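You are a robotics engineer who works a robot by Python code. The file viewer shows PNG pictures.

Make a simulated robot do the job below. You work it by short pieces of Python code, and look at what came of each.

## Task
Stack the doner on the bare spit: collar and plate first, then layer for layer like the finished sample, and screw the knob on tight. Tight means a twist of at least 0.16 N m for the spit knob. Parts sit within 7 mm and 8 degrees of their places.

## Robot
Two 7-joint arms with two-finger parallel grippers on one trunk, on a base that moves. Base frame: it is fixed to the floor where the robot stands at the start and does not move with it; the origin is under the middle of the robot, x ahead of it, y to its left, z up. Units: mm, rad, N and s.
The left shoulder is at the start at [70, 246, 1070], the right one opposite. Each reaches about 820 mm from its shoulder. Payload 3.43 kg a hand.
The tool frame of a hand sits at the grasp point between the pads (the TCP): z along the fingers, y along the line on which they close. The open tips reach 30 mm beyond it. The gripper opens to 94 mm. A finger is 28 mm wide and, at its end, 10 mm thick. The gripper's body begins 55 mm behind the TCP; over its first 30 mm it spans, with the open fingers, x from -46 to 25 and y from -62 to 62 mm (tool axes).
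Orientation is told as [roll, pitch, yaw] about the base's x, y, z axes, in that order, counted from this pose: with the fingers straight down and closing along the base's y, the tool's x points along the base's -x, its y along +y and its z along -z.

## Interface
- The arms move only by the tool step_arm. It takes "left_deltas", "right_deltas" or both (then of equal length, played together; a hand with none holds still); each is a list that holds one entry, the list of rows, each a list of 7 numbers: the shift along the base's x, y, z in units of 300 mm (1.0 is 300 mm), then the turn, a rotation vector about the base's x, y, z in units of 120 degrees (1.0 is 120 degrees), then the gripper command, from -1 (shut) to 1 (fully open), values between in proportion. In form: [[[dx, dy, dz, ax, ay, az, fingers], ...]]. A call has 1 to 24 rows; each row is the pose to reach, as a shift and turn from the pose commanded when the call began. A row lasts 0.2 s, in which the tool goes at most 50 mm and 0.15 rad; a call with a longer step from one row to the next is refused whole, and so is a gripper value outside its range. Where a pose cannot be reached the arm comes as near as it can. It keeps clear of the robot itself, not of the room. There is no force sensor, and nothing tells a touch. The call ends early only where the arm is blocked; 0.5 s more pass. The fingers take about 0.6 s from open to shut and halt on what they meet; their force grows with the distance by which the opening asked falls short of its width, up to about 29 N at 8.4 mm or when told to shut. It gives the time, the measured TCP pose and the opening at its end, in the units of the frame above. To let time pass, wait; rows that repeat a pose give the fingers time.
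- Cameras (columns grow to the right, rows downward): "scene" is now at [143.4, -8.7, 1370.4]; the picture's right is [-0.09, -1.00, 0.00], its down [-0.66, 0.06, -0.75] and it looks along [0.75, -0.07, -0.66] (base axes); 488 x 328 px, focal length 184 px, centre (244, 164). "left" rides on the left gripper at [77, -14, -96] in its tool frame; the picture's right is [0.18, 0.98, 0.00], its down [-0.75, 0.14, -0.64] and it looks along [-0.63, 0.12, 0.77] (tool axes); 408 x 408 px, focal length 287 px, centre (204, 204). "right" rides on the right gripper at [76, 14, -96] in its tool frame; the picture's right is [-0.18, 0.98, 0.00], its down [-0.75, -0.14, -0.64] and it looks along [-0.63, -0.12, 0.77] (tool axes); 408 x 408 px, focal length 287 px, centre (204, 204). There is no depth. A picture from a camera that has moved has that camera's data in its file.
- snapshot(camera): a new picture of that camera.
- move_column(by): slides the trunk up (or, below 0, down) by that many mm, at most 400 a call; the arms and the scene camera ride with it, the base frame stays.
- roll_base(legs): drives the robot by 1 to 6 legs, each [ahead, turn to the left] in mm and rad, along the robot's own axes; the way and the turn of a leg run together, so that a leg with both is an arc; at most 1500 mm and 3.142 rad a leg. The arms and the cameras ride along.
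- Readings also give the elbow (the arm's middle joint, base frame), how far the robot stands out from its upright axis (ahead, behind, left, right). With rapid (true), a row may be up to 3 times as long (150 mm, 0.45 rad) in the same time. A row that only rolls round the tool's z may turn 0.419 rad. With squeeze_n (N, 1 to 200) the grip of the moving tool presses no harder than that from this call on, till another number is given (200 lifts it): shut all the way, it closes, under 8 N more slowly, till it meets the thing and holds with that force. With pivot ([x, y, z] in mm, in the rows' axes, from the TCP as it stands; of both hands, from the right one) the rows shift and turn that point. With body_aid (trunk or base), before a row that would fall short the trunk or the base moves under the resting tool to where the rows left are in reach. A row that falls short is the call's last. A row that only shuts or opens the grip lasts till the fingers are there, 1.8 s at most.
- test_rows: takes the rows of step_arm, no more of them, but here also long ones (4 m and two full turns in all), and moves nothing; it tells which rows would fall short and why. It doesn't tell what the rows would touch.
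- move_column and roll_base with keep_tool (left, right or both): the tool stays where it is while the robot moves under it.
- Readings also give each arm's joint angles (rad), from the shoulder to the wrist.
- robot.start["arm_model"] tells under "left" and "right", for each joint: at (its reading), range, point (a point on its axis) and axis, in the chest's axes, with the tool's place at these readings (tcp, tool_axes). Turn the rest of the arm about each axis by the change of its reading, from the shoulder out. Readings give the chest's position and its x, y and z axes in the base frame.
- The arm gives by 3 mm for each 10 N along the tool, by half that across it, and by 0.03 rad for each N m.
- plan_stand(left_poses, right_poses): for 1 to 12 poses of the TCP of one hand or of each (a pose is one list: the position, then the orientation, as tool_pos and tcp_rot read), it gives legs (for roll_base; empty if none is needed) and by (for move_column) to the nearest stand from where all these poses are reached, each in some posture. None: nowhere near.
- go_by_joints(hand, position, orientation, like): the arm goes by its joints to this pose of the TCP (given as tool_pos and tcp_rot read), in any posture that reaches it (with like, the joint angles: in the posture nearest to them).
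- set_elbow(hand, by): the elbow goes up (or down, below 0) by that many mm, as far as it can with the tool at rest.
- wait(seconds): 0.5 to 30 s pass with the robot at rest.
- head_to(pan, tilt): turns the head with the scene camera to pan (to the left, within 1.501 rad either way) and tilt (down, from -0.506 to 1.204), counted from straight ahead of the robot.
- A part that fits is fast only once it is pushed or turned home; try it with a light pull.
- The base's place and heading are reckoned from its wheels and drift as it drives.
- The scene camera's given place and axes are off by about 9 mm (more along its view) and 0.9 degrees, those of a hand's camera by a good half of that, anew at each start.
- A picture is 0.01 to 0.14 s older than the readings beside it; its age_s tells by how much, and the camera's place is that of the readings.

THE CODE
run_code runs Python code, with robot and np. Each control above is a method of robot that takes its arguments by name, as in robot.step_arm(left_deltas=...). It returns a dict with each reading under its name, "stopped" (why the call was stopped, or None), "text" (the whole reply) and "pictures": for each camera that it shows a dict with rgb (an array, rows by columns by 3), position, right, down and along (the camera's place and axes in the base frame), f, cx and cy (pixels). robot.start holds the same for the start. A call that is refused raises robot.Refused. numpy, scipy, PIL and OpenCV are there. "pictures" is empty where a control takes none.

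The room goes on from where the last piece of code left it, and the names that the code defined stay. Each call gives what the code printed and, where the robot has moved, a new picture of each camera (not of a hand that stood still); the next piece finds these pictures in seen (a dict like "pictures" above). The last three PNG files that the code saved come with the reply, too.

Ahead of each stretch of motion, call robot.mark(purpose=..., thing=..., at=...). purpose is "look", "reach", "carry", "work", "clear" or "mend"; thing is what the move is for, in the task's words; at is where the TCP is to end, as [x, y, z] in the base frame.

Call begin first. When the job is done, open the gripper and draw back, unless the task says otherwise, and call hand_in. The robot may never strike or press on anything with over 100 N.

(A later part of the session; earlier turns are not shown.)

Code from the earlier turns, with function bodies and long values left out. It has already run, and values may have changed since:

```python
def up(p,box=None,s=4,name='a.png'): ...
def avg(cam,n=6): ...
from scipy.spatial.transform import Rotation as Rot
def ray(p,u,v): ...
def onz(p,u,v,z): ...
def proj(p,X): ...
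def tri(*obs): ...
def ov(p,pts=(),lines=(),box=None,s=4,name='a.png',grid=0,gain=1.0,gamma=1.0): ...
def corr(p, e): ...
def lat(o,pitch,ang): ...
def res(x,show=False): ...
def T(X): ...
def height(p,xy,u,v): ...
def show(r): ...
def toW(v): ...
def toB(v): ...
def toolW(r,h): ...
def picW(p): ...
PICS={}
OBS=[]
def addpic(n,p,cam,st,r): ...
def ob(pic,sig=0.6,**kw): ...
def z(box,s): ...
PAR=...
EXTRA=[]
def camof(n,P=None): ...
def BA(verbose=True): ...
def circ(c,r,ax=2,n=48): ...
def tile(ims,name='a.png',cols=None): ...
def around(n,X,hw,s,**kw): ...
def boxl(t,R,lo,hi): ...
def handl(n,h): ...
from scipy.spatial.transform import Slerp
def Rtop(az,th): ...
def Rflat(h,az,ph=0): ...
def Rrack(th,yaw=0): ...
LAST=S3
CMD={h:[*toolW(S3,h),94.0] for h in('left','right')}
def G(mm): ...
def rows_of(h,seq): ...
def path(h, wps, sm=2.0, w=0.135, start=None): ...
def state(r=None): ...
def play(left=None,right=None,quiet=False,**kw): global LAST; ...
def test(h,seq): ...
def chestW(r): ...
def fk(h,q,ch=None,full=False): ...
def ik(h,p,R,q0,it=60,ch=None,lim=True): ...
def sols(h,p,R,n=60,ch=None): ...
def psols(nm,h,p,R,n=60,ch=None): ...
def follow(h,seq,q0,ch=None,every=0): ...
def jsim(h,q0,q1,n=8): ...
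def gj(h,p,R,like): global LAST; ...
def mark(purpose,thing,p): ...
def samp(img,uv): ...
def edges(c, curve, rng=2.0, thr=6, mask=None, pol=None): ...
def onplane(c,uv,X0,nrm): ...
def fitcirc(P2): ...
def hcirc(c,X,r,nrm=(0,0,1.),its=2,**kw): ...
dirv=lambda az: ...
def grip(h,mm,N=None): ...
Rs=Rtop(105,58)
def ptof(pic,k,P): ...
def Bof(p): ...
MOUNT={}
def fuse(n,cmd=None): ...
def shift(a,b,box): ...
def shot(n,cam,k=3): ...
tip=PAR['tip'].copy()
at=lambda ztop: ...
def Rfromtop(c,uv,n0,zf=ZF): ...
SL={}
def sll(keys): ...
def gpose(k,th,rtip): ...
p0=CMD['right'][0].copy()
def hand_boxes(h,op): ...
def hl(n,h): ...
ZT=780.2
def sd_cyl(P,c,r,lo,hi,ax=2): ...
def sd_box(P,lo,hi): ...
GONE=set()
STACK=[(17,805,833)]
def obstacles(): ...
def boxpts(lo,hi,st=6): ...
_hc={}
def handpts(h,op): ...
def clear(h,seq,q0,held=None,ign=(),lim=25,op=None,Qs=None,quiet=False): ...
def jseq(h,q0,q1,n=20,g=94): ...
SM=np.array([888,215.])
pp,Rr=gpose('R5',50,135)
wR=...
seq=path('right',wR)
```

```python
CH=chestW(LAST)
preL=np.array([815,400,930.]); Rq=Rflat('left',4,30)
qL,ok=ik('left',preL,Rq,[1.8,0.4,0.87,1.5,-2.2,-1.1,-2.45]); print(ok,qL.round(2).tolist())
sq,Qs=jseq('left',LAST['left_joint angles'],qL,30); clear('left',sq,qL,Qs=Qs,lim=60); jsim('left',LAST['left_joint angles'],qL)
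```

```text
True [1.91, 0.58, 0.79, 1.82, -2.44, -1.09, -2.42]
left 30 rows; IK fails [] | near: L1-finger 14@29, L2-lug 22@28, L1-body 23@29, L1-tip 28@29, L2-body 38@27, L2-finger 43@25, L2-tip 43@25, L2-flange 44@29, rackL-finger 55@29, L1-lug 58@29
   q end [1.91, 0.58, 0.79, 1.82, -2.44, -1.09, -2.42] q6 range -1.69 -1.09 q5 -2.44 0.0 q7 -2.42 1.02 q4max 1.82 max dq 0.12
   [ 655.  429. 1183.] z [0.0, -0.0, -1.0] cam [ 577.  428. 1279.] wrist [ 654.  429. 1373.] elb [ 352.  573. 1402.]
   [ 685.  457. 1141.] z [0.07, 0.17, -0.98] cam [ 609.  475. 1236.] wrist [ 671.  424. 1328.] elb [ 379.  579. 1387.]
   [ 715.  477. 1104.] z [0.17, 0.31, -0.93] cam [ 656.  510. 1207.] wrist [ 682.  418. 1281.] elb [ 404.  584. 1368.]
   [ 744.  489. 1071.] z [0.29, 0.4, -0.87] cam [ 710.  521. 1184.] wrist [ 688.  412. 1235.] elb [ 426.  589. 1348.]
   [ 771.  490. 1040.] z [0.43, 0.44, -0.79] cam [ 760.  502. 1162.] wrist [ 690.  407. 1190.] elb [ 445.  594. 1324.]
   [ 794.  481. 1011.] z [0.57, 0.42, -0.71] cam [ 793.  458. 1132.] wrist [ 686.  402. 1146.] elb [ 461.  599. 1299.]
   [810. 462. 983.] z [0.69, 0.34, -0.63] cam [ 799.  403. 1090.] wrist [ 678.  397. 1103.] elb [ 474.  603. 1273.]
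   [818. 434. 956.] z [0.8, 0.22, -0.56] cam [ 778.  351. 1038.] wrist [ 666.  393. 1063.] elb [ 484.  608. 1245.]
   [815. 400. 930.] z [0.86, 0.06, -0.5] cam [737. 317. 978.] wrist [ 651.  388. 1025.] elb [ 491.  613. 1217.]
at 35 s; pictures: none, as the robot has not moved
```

```python
preL=np.array([830,385,950.])
qL,ok=ik('left',preL,Rq,qL); sq,Qs=jseq('left',LAST['left_joint angles'],qL,30); clear('left',sq,qL,Qs=Qs,lim=60)
mark('reach','plate',preL)
r=gj('left',preL,Rq,qL)
shot('L12','left',4);shot('A12','scene',4)
ph=PAR['ph']
ov(camof('L12'),[ph,PAR['cardf'],PAR['cardb']],[circ(ph,52)],s=3,name='a.png',grid=20,gamma=.85)
```

```text
left 30 rows; IK fails [] | near: L1-finger 42@29, L2-lug 47@28, L1-body 50@29, L1-tip 55@29, sample-cam 56@26, L2-body 58@29
   q end [1.94, 0.53, 0.82, 1.77, -2.36, -1.07, -2.47] q6 range -1.69 -1.07 q5 -2.36 0.0 q7 -2.47 1.02 q4max 1.77 max dq 0.12
stopped None
  left tcp [829.7 385.9 949.3] err [-0.3  0.9 -0.7] [-0.002, 0.001, 0.002] open 94.0 q [2.007, 0.468, 0.731, 1.773, -2.347, -1.03, -2.407] elbow [ 497.6  590.3 1242.9]
  right tcp [ 750.8 -186.6  936.7] err [-0.2  1.3  0.1] [0.001, 0.002, 0.002] open 22.1 q [2.079, 1.513, 0.787, 1.979, -2.154, -0.71, 1.105] elbow [ 307.6 -310.6 1150. ]
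  t 39.1 chest z 1149.4
at 39 s; pictures: scene, left, a.png
```

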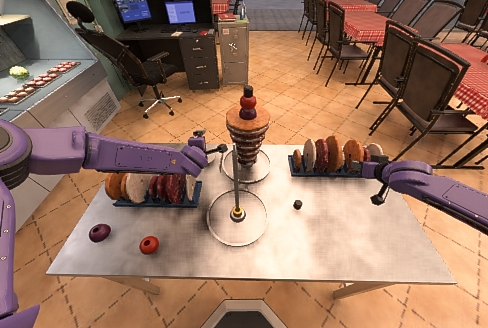

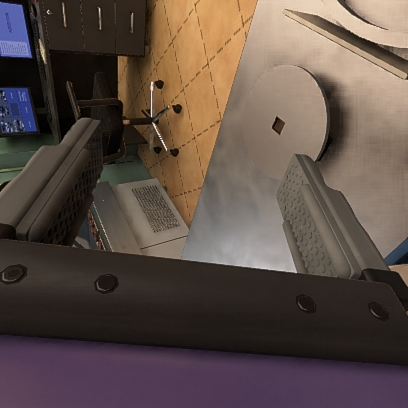

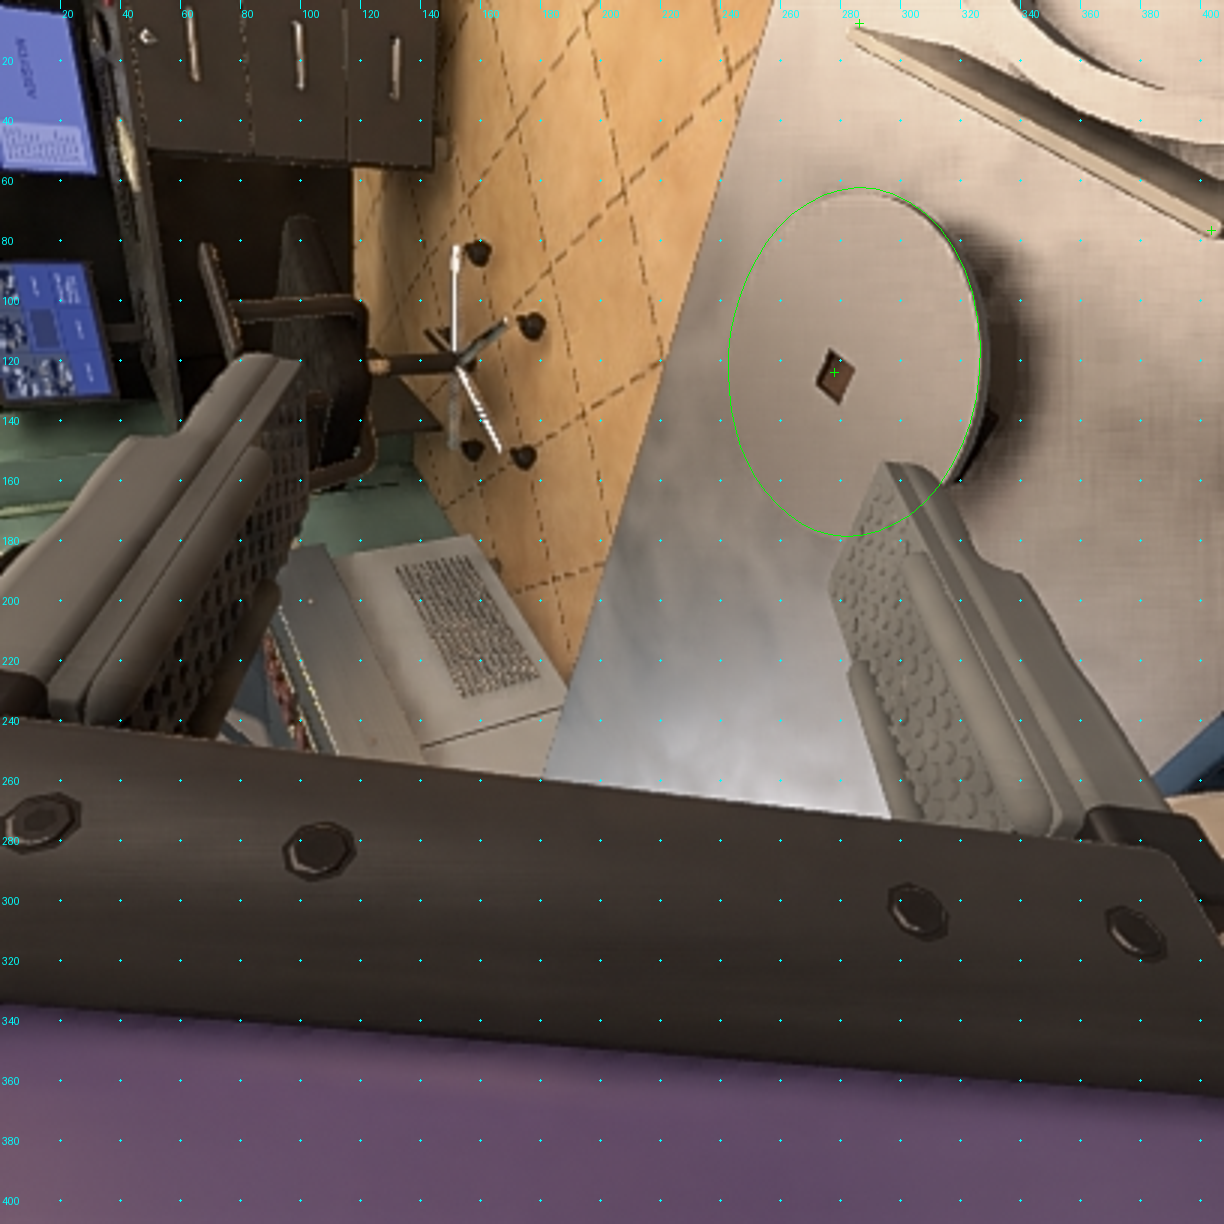

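```python
c=camof('L12')
tile([ov(c,box=(262,108,294,140),s=22,name=None,grid=2,gamma=.8),ov(c,box=(300,110,364,174),s=11,name=None,grid=5,gamma=.5),ov(c,box=(275,0,408,90),s=5.3,name=None,grid=10)],cols=2)
```

```text
at 39 s; pictures: a.png
```

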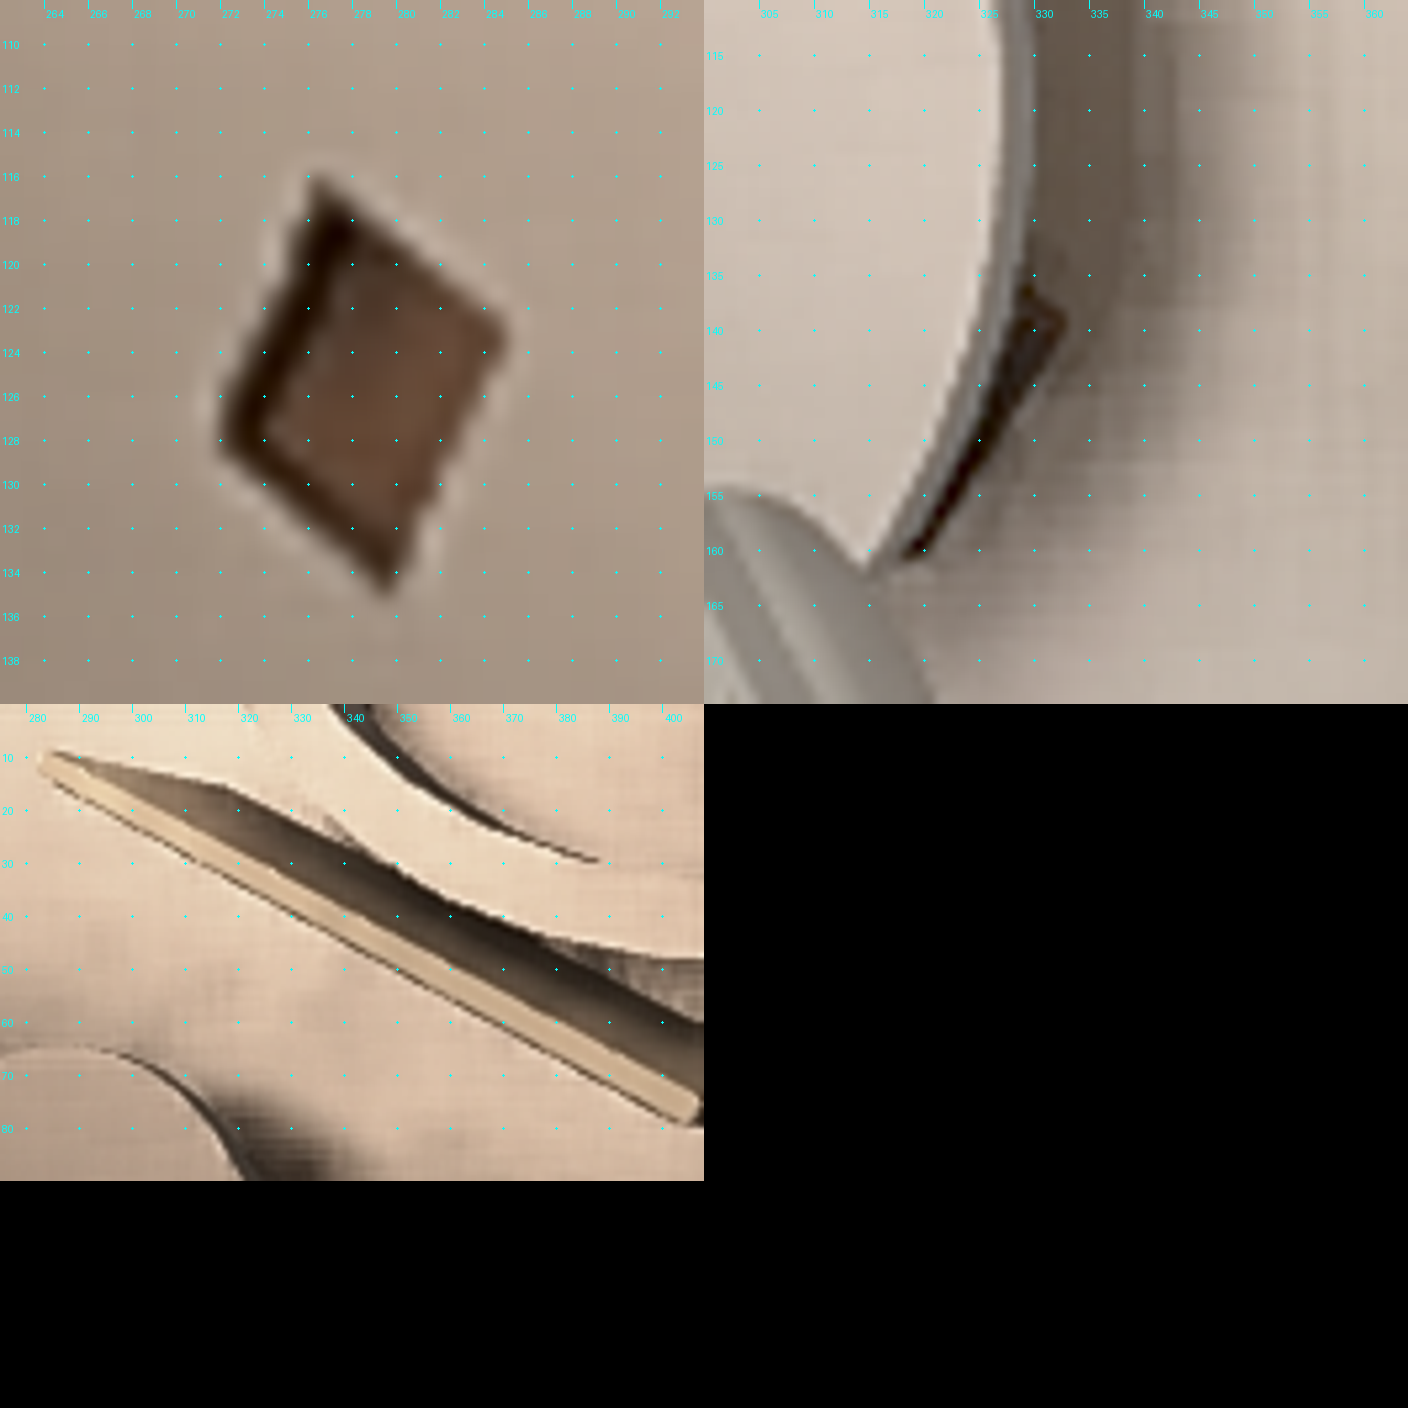

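```python
hc=np.array([(276.3,115.6),(285.5,123.1),(279.6,135.6),(271.4,128.0)])
ob('L12',0.4,ph=hc.mean(0)); ob('L12',0.8,cardb=(283.3,11.3),cardf=(406,77.3))
OBS[:]=[o for o in OBS if not(o[0] in('A3','A0') and o[1] in('cardb','cardf'))]
EXTRA.append(lambda P,C:(P['cardb'][2]-P['cardf'][2])/0.5)
ob('A7',ph=(204.4,155.5))
so=BA(False); print({k:PAR[k].round(1).tolist() for k in('ph','cardf','cardb','tfl','tbl','tip')},PAR['left'].round(4).tolist(),PAR['fing'])
c=camof('L12'); ph=PAR['ph']; Z=np.array([0,0,1.])
Pc=onplane(c,hc,ph,Z); print(Pc-ph); d=np.roll(Pc,-1,0)-Pc; print(np.linalg.norm(d,axis=1),np.degrees(np.arctan2(d[:,1],d[:,0])))
print('bar',onplane(c,[(333,139),(319.5,161),(329.5,135.5)],np.array([0,0,ZT]),Z))
print('rim',hcirc(c,ph,51,rng=1.5,thr=3,mask=lambda u,v:v<152))
print('table back edge',onplane(c,[(257.5,0),(219,130),(181,258)],np.array([0,0,ZT]),Z))
# spit faces from R10
c=camof('R10')
def sq_lines(xy,a,yaw,z0=835,z1=1110):
    return [np.array([np.r_[xy+a/np.sqrt(2)*dirv(45+90*i+yaw)[:2],zz] for zz in(z0,z1)]) for i in range(4)]
ov(c,lines=sq_lines(tip[:2]+[0,.3],12,0,835,930),box=(70,0,250,200),s=6,name='a.png',gamma=.6,grid=10)
```

```text
{'ph': [922.3, 414.0, 803.3], 'cardf': [835.3, 333.2, 828.9], 'cardb': [940.0, 329.5, 828.9], 'tfl': [439.0, 828.2, 780.1], 'tbl': [1030.2, 825.8, 780.1], 'tip': [633.2, 248.5, 1142.6]} [2.2517, 1.9132, -0.5156, 0.0097, 0.0055, 0.0048] [13.5  1.  29.8]
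[[ 6.8 -6.4  0. ]
 [-6.6 -6.3  0. ]
 [-6.4  6.8  0. ]
 [ 6.4  6.3  0. ]]
[13.4 13.1 12.8 12.8] [179.5  89.1  -2.2 -88.1]
bar [[879.4 403.8 780.2]
 [879.6 427.4 780.2]
 [884.  403.2 780.2]]
rim (array([922.1, 414.1, 803.3]), np.float64(51.4044278922495), np.float64(0.1402389166693503), 34)
table back edge [[1030.   336.8  780.2]
 [1031.1  485.3  780.2]
 [1033.5  782.2  780.2]]
at 39 s; pictures: a.png
```

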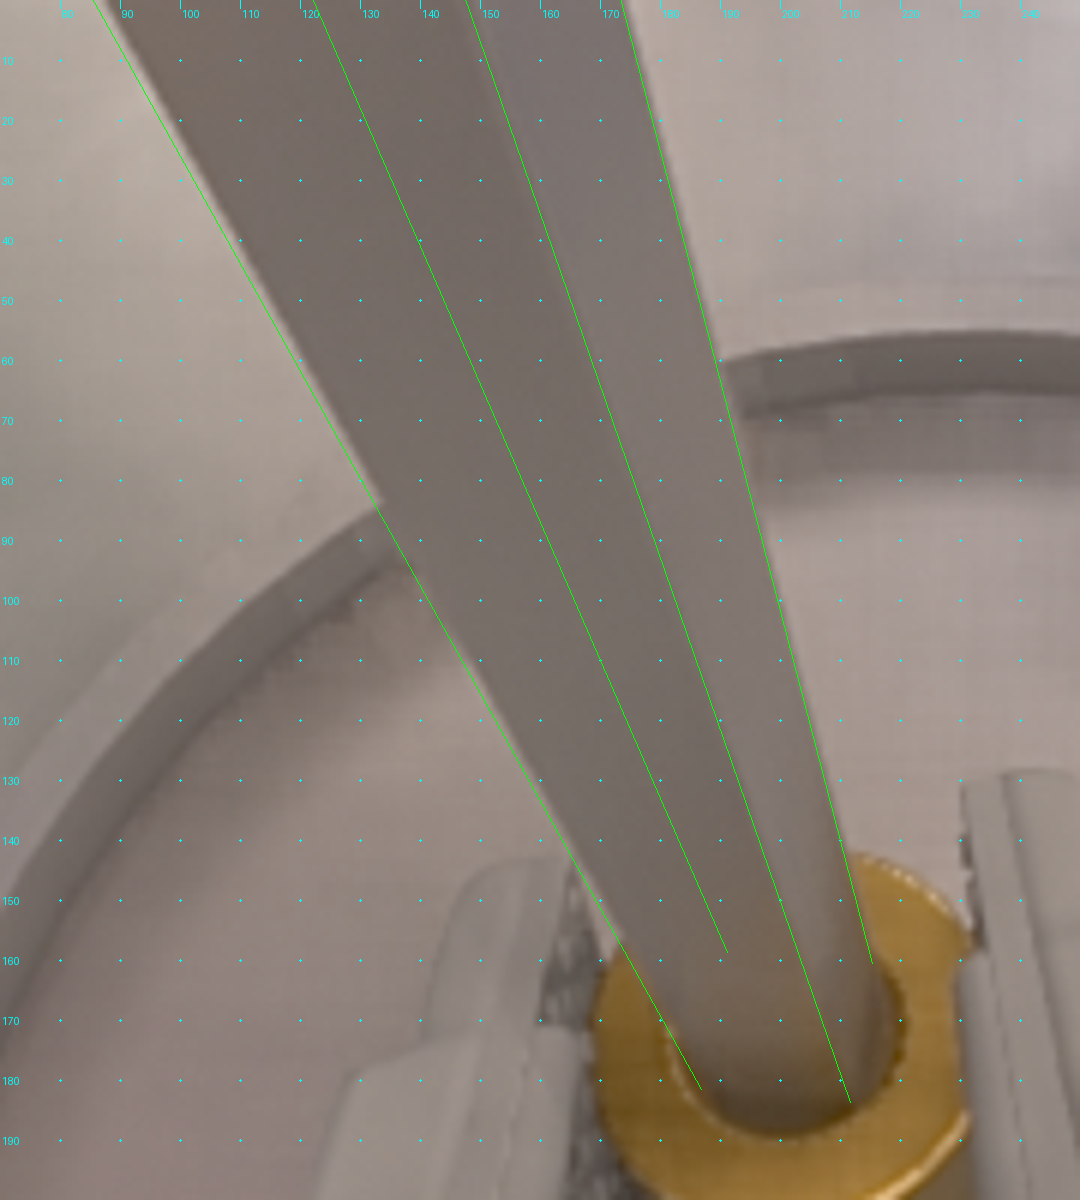

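```python
_obs=obstacles
def obstacles():
    O=_obs()
    O['card']=lambda P:sd_box(P,(833,326,780),(942,336,829.5))
    if 'bar' not in GONE: O['bar']=lambda P:sd_box(P,(879,403,780),(966,428,800))
    return O
CH=chestW(LAST)
def plate_pose(az,f,op,corner=(901.5,401.0,792.6)):
    R=Rflat('left',az,f); return np.array(corner)-R@[-13.5,op/2+.5,30],R
for az in(4,6,8,10):
    gpL,Rp=plate_pose(az,14,48); print(az,gpL)
    seq=path('left',[(gpL-36*dirv(az)+[0,0,35],Rflat('left',az,18),48,30),(gpL-36*dirv(az)+[0,0,3],Rp,48,14),(gpL,Rp,48,10)])
    clear('left',seq,LAST['left_joint angles'],lim=22)
```

```text
4 [879.3 385.9 823.6]
left 11 rows; IK fails [] | near: L1-forearm -11@10, L1-lug -3@10, rackL-body -2@6, plate-finger 1@9, L1-wrist 1@10, bar-tip 1@10, plate-tip 2@8, bar-finger 2@10, table-finger 2@10, table-tip 3@10, L2-forearm 5@10, L1-flange 5@10, rackL-lug 6@6, table-body 8@10, rackL-flange 10@9, rackL-finger 11@6, rackL-wrist 15@10, L1-body 17@2
   q end [1.53, 0.26, 0.7, 1.28, -2.86, -1.16, -1.96] q6 range -1.28 -1.05 q5 -2.86 -2.39 q7 -2.37 -1.95 q4max 1.76 max dq 0.13
6 [879.9 385.2 823.6]
left 11 rows; IK fails [] | near: L1-forearm -4@10, plate-finger 1@9, bar-tip 1@10, L1-lug 2@10, plate-tip 2@8, rackL-body 2@10, table-finger 2@10, bar-finger 3@10, table-tip 3@10, rackL-lug 6@6, L1-wrist 8@10, table-body 8@10, L1-flange 10@10, L2-forearm 10@10, rackL-flange 12@9, rackL-finger 14@6, card-body 19@10, L1-body 20@2, rackL-wrist 20@10
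   q end [1.52, 0.25, 0.71, 1.27, -2.81, -1.19, -1.97] q6 range -1.31 -1.05 q5 -2.81 -2.39 q7 -2.37 -1.95 q4max 1.76 max dq 0.12
8 [880.4 384.4 823.6]
left 11 rows; IK fails [] | near: plate-finger 1@9, bar-tip 1@10, plate-tip 2@8, L1-forearm 2@10, table-finger 2@10, table-tip 3@10, bar-finger 3@10, rackL-body 6@8, L1-lug 6@10, rackL-lug 6@6, table-body 8@10, L1-flange 14@10, L1-wrist 15@10, rackL-flange 16@9, L2-forearm 16@10, card-body 16@10, rackL-finger 18@6
   q end [1.52, 0.23, 0.71, 1.25, -2.76, -1.21, -1.97] q6 range -1.34 -1.06 q5 -2.76 -2.38 q7 -2.37 -1.95 q4max 1.76 max dq 0.12
10 [881.  383.7 823.6]
left 11 rows; IK fails [] | near: plate-finger 1@9, bar-tip 1@10, plate-tip 2@8, table-finger 2@10, table-tip 3@10, bar-finger 4@10, rackL-lug 7@6, L1-forearm 8@10, table-body 8@10, rackL-body 10@7, L1-lug 10@8, card-body 14@10, L1-flange 19@10, rackL-flange 20@10, rackL-finger 22@6, L2-forearm 22@10
   q end [1.51, 0.21, 0.71, 1.23, -2.71, -1.24, -1.97] q6 range -1.37 -1.06 q5 -2.71 -2.38 q7 -2.37 -1.94 q4max 1.76 max dq 0.12
at 39 s; pictures: none, as the robot has not moved
```

```python
az=13; gpL,Rp=plate_pose(az,14,48)
p1=gpL-40*dirv(az)+[0,0,5]
seq=path('left',[(p1+[0,0,40],Rflat('left',az-1,17),48,30),(p1,Rp,48,14)])
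Q=clear('left',seq+path('left',[(gpL,Rp,48,10)],start=seq[-1]),LAST['left_joint angles'],lim=25)
mark('reach','plate',gpL)
r=play(left=seq)
shot('L13','left',4);shot('A13','scene',4)
c=camof('L13'); t,R=PICS['L13']['tool']['left']
barl=boxl(np.zeros(3),np.eye(3),(879.5,403.5,ZT),(965,427.5,800.2))
ov(c,[ph,t+R@[-13.5,25,30],t+R@[13.5,25,30]],[circ(ph,51.5)]+barl,box=(130,20,350,280),s=5,name='a.png',grid=10,gamma=.7)
```

```text
left 15 rows; IK fails [] | near: plate-finger 1@13, plate-tip 1@12, bar-tip 1@14, table-finger 2@14, table-tip 3@14, bar-finger 5@14, table-body 8@14, card-body 9@14, rackL-lug 13@9, L1-forearm 14@14, rackL-body 16@12, L1-lug 16@12, card-finger 19@8, tray-body 23@7, card-tip 24@4
   q end [1.51, 0.18, 0.71, 1.2, -2.63, -1.28, -1.98] q6 range -1.45 -1.07 q5 -2.63 -2.38 q7 -2.36 -1.92 q4max 1.76 max dq 0.13
  left tcp [843.2 373.9 829.1] err [0.2 0.3 0.5] [0.001, 0.003, 0.001] open 48.2 q [1.553, 0.227, 0.724, 1.401, -2.581, -1.442, -1.92] elbow [ 532.1  520.  1122.8]
  right tcp [ 750.8 -186.7  936.7] err [-0.2  1.2  0.1] [0.001, 0.002, 0.002] open 22.1 q [2.08, 1.513, 0.789, 1.979, -2.149, -0.714, 1.101] elbow [ 306.  -311.1 1149.2]
  t 41.1 chest z 1148.1
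at 41 s; pictures: scene, left, a.png
```

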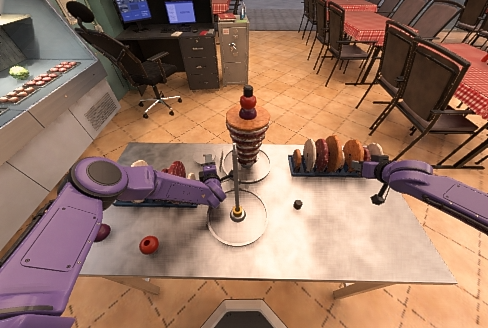

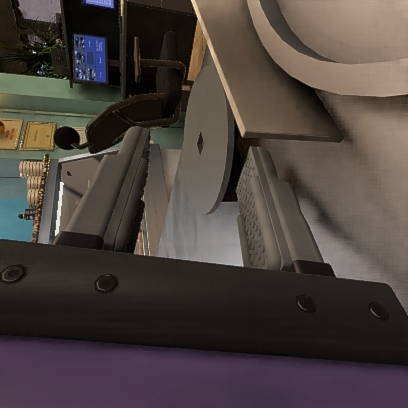

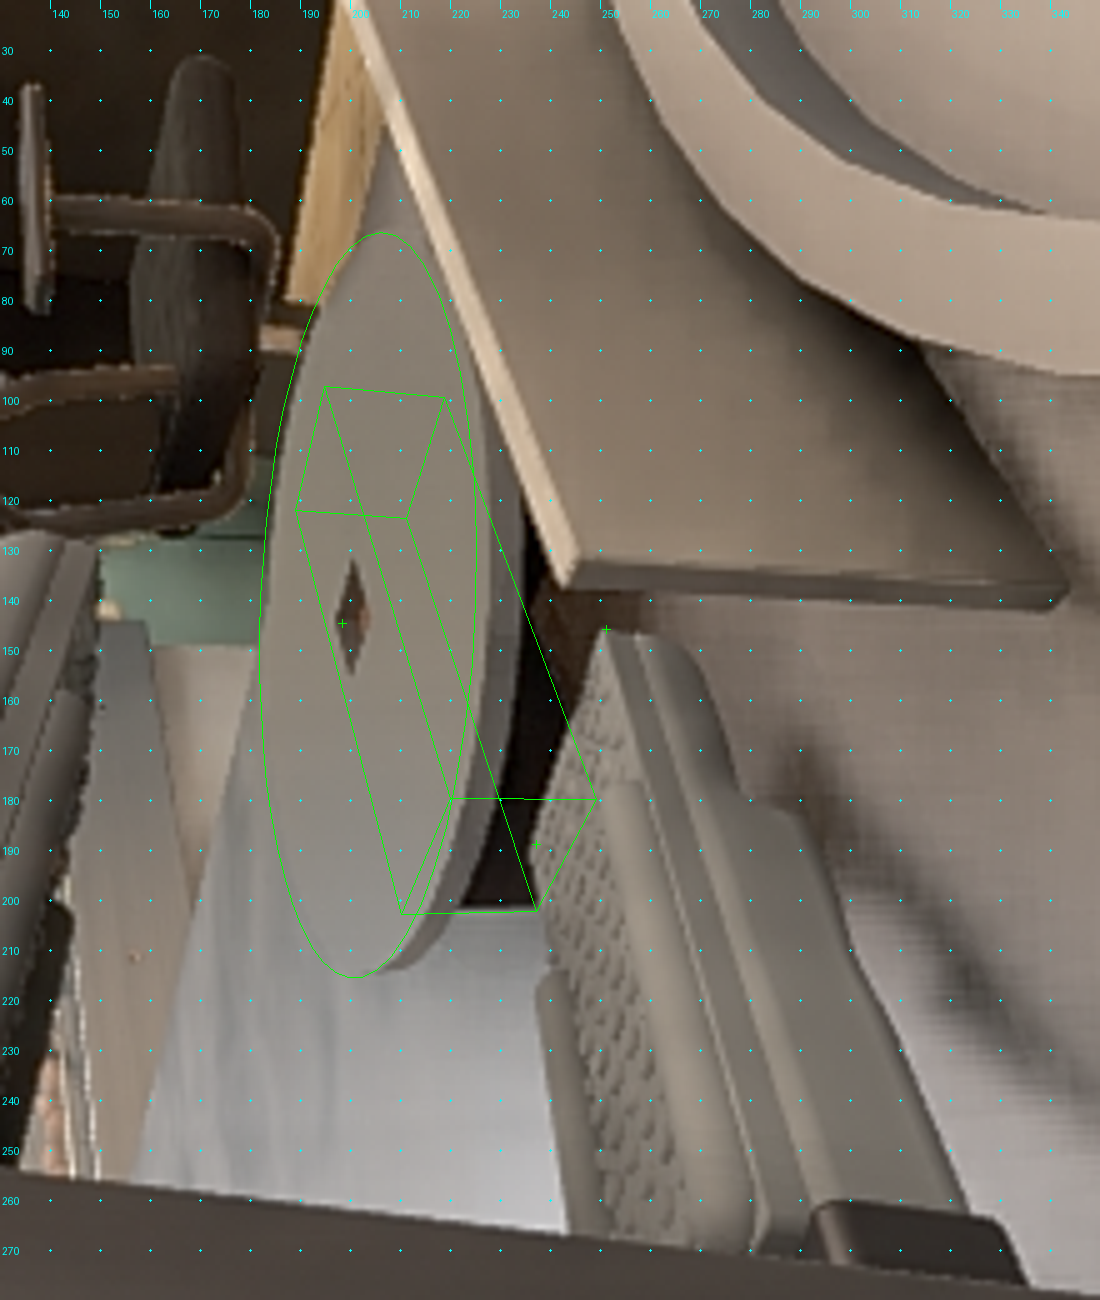

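```python
ob('L13',0.4,ph=(200.5,143.3)); ob('L13',0.6,cardf=(245,134.3),barfl=(237.3,201.8)); ob('L12',0.6,barfl=(319.3,161.3))
ob('L13',1.2,f_l_m_p=(251,145.6),f_l_p_p=(235.8,190.5))
EXTRA.append(lambda P,C:(P['barfl'][2]-P['tfl'][2])/0.3)
so=BA(False); print({k:PAR[k].round(1).tolist() for k in('ph','cardf','barfl','tfl','tip')},PAR['left'].round(4).tolist(),PAR['fing'],PAR['d_L13'])
ph=PAR['ph']; c=camof('L13')
bar2=boxl(np.zeros(3),np.eye(3),(ph[0]-12,ph[1]-43,ZT),(ph[0]+12,ph[1]+43,798))
barl=boxl(np.zeros(3),np.eye(3),(ph[0]-43,ph[1]-12,ZT),(ph[0]+43,ph[1]+12,798))
tile([ov(c,box=(190,90,290,215),s=7,name=None,grid=10,gamma=.45),ov(c,[ph],[circ(ph,51.5),circ(ph-[0,0,3.5],51.5)]+barl+bar2,box=(190,90,290,215),s=7,name=None,gamma=.45)])
print(onplane(c,[(258,139),(258,146),(245,163)],np.array([0,0,ZT]),Z))
```

```text
{'ph': [924.5, 414.6, 800.6], 'cardf': [838.5, 333.7, 822.0], 'barfl': [880.0, 427.2, 779.6], 'tfl': [438.7, 828.8, 779.6], 'tip': [633.1, 248.6, 1142.5]} [2.3575, 1.5155, -0.1646, 0.0092, 0.0069, 0.0041] [13.6  0.9 29.8] [ 0.1  0.1  0.1 -0.   0.  -0. ]
[[890.5 379.1 780.2]
 [887.3 381.7 780.2]
 [891.7 400.5 780.2]]
at 41 s; pictures: a.png
```

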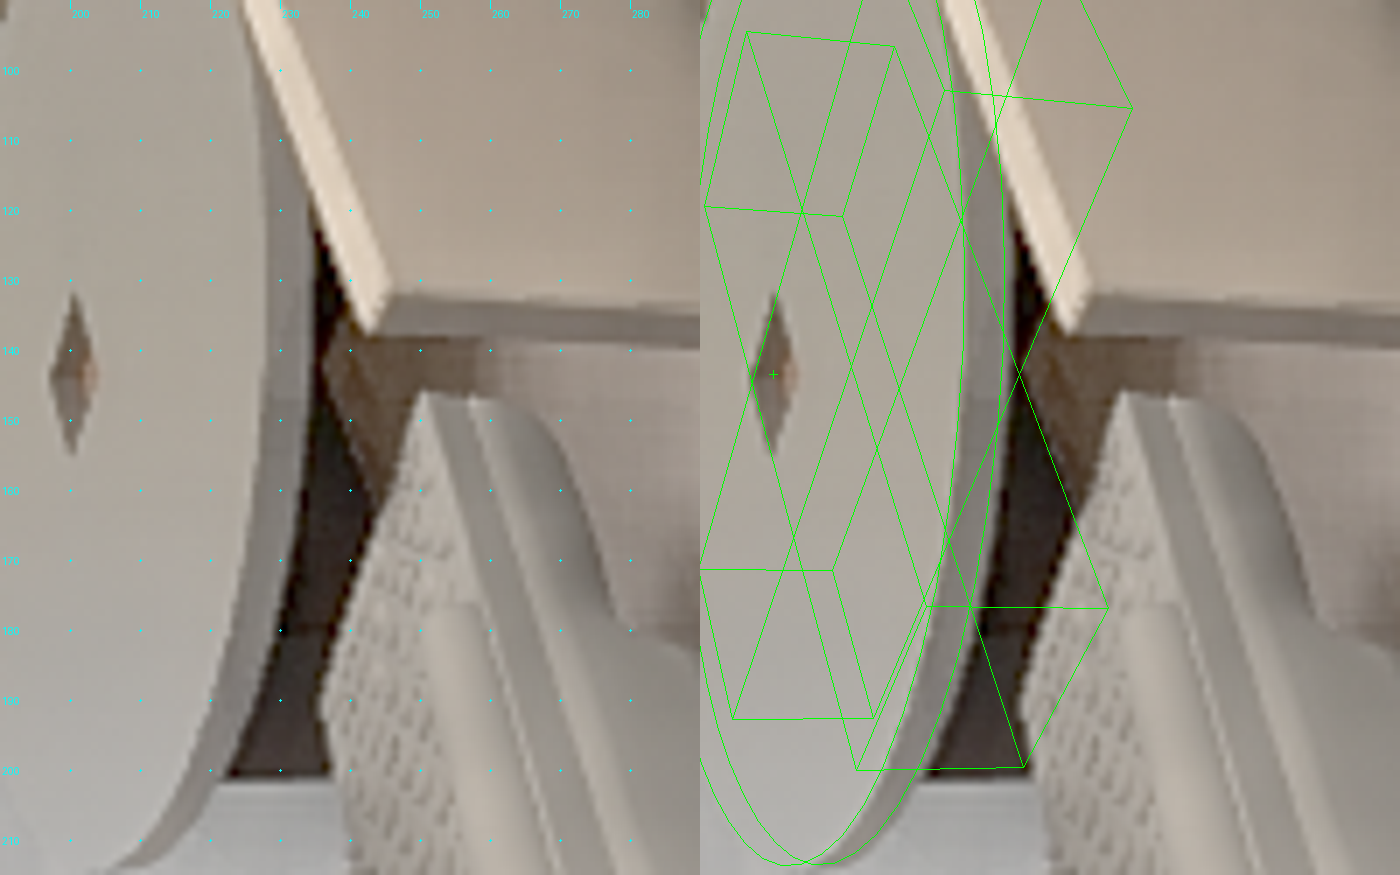

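```python
t,R=PICS['L13']['tool']['left']
pr=[(250.5,145.6),(258,146.5),(262,147),(267,151),(271,159),(274.5,169),(277.5,179),(284,181),(289.5,183),(295,195),(300.5,211),(310,229),(322,258),(253,177),(258,177),(281,268)]
for xx in(13.5,10):
    print(xx,[(np.round(a[1]-24.1,1).item(),np.round(a[2],1).item()) for a in (onplane(c,pr,t+R@[xx,0,0],R[:,0])-t)@R])
print(onplane(c,[(228,130),(235,130)],np.array([0,0,800.6]),Z))
ov(c,box=(220,120,350,290),s=7,name='a.png',grid=10,gamma=.7)
```

```text
13.5 [(0.9, 30.5), (4.8, 30.9), (7.0, 31.1), (9.0, 27.7), (9.5, 20.2), (9.5, 11.4), (9.1, 3.4), (11.9, 2.7), (14.2, 1.8), (14.4, -6.5), (13.9, -16.5), (14.8, -26.0), (14.7, -39.1), (-2.0, 2.0), (0.3, 2.6), (-0.3, -45.0)]
10 [(2.9, 37.7), (7.1, 38.1), (9.4, 38.4), (11.5, 34.7), (12.1, 26.8), (12.0, 17.6), (11.6, 9.1), (14.6, 8.3), (16.9, 7.3), (17.2, -1.4), (16.7, -12.0), (17.6, -22.0), (17.5, -35.8), (-0.1, 7.6), (2.3, 8.2), (1.7, -42.1)]
[[891.5 374.7 800.6]
 [884.  368.4 800.6]]
at 41 s; pictures: a.png
```

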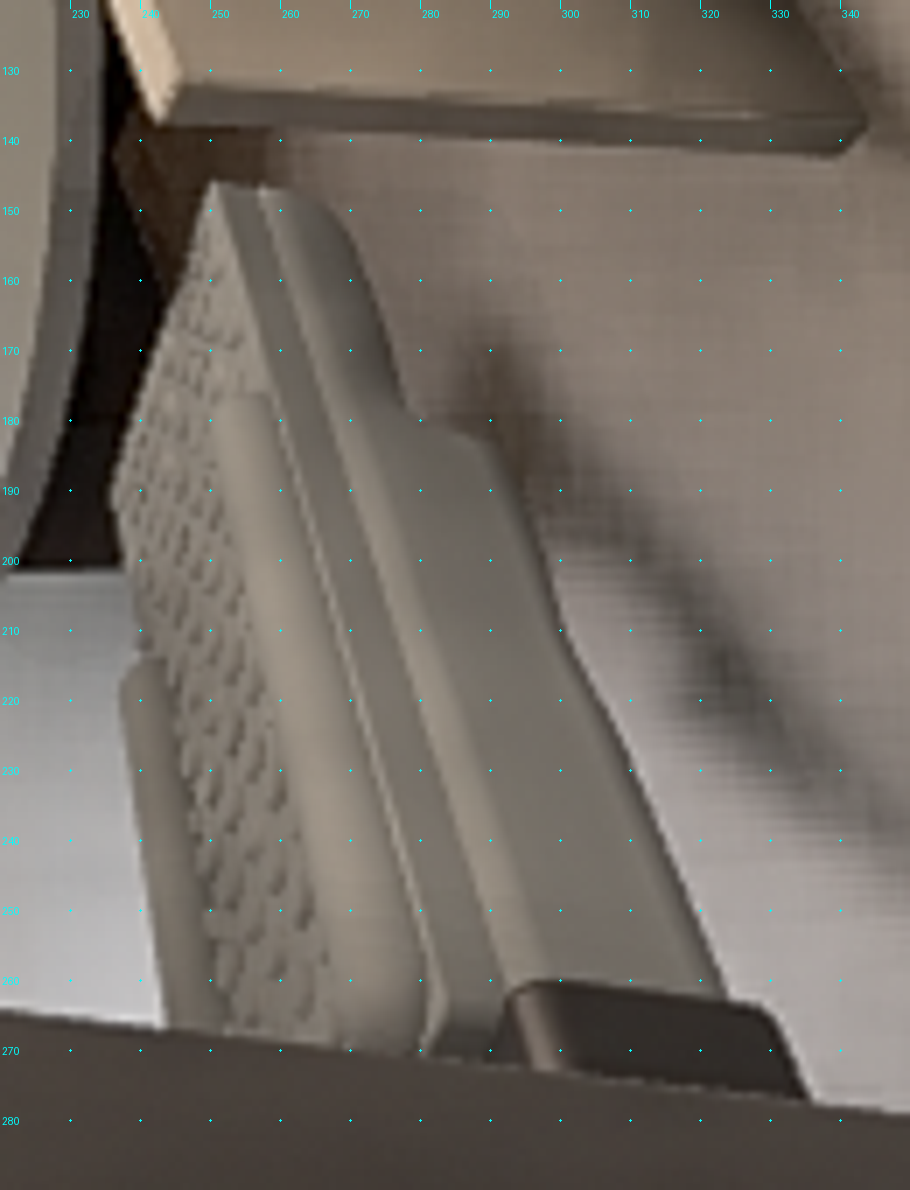

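```python
ZT=779.7
_hb=hand_boxes
def hand_boxes(h,op):
    B=[b for b in _hb(h,op) if b[0] not in('tip','finger')]; I=np.eye(3);O=np.zeros(3)
    for sy in(-1,1):
        y=sorted([sy*op/2,sy*(op/2+10.5)]); B.append(('tip',O,I,(-14,y[0],4),(14,y[1],30)))
        y=sorted([sy*op/2,sy*(op/2+15.5)]); B.append(('finger',O,I,(-14.5,y[0],-55),(14.5,y[1],4)))
    return B
_hc.clear(); CH=chestW(LAST)
gpL,Rp=plate_pose(az,11.5,52,(902.5,400.8,790.2)); print(gpL)
seq=path('left',[(gpL-30*dirv(az)+[0,0,.5],Rp,52,6),(gpL,Rp,52,8)])
clear('left',seq,LAST['left_joint angles'],lim=18)
mark('reach','plate',gpL)
r=play(left=seq)
shot('L14','left',4)
c=camof('L14'); t,R=PICS['L14']['tool']['left']; print(t,t+R@[-13.5,26.5,30])
ov(c,[ph,t+R@[-13.5,27,30],t+R@[13.5,27,30]],[circ(ph,51.5)]+barl,box=(130,40,350,290),s=5,name='a.png',grid=10,gamma=.6)
```

```text
[882.  382.2 822.1]
left 8 rows; IK fails [] | near: table-tip 1@7, table-finger 1@7, bar-tip 2@7, plate-tip 2@7, plate-finger 2@7, table-body 4@7, bar-finger 7@7, card-body 9@7, rackL-lug 12@1, L1-forearm 12@7, rackL-body 16@4, L1-lug 17@4
   q end [1.49, 0.16, 0.69, 1.18, -2.65, -1.31, -1.93] q6 range -1.44 -1.31 q5 -2.65 -2.59 q7 -1.93 -1.89 q4max 1.39 max dq 0.04
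  left tcp [883.4 382.2 822.8] err [ 1.3 -0.   0.7] [-0.001, 0.003, 0.001] open 52.0 q [1.546, 0.077, 0.557, 1.175, -2.553, -1.295, -1.843] elbow [ 534.6  481.  1116.6]
  right tcp [ 750.8 -186.6  936.7] err [-0.2  1.3  0.1] [0.001, 0.002, 0.002] open 22.1 q [2.079, 1.511, 0.787, 1.977, -2.155, -0.71, 1.105] elbow [ 307.7 -309.1 1152.5]
  t 43.1 chest z 1148.8
[882.8 381.9 822.7] [903.2 400.5 790.7]
at 43 s; pictures: scene, left, a.png
```

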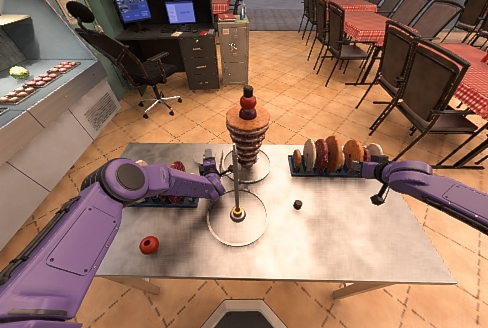

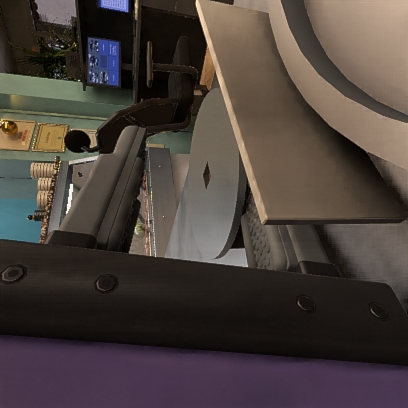

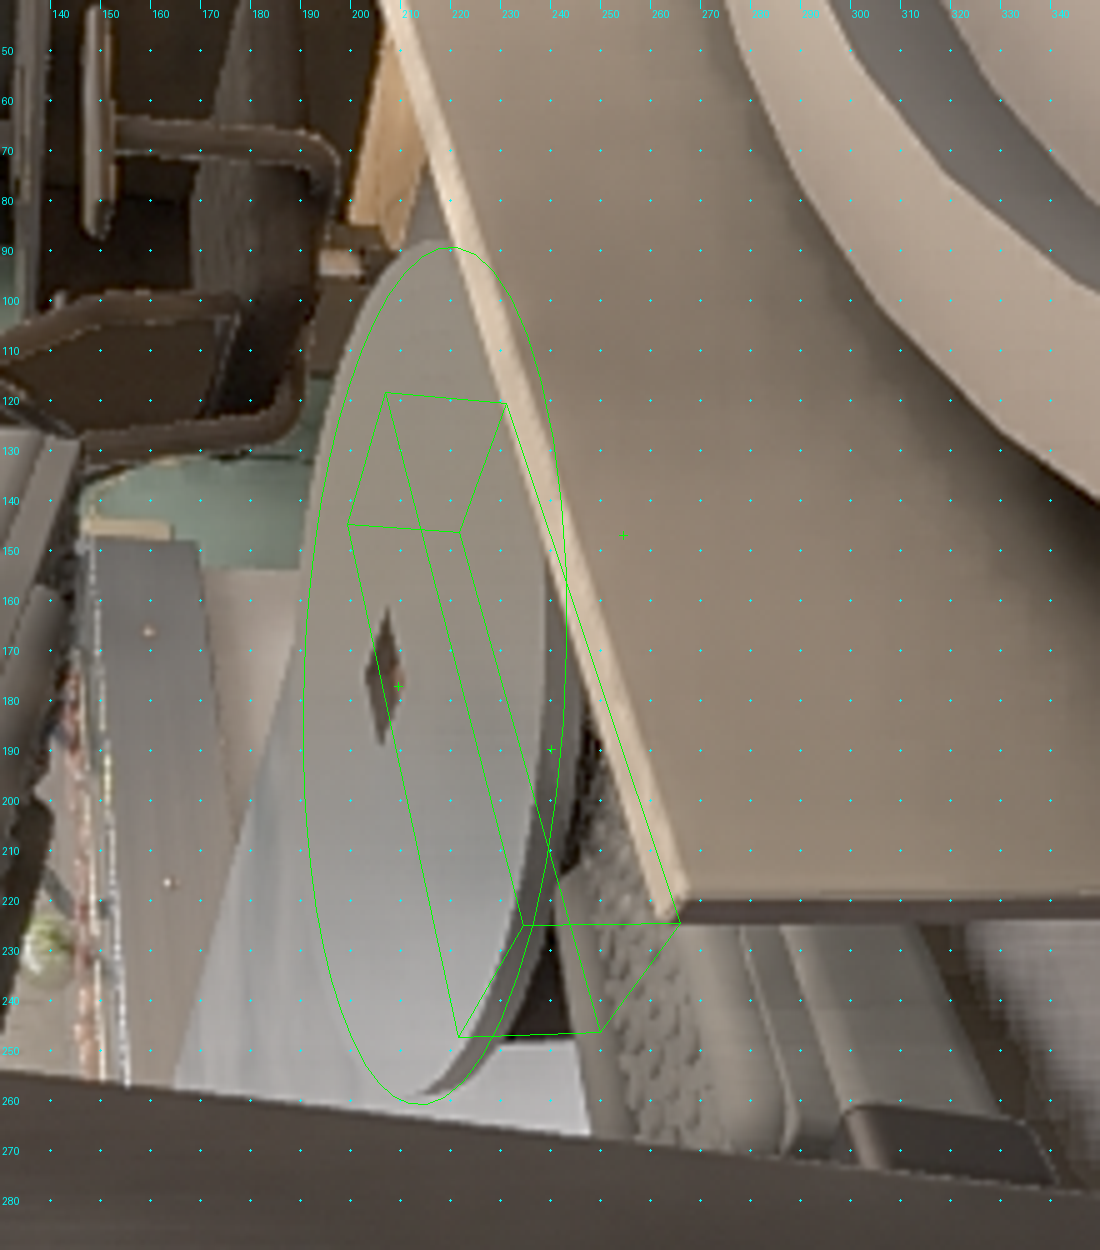

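```python
p,R,_=CMD['left']
r=play(left=[(p,R,g) for g in(45,37,29,21,14,8,2,0)],squeeze_n=29)
shot('L15','left',4);shot('A15','scene',4)
c=camof('L15'); t,R=PICS['L15']['tool']['left']
ov(c,[t+R@[-13.5,2,30],t+R@[13.5,2,30]],box=(130,40,350,290),s=5,name='a.png',grid=10,gamma=.6)
ov(camof('A15'),box=(170,125,260,205),s=10,name='b.png',grid=10,gamma=.8)
```

```text
left tcp [881.6 380.  822.7] err [-0.4 -2.2  0.6] [-0.001, 0.004, 0.0] open 3.6 q [1.55, 0.075, 0.555, 1.182, -2.548, -1.299, -1.843] elbow [ 534.8  482.  1116.4]
  right tcp [ 751.1 -186.6  936.5] err [ 0.1  1.3 -0.1] [0.002, 0.004, 0.002] open 22.1 q [2.079, 1.511, 0.787, 1.977, -2.155, -0.71, 1.107] elbow [ 307.7 -309.1 1152.5]
  t 47.2 chest z 1148.8
at 47 s; pictures: scene, left, a.png, b.png
```

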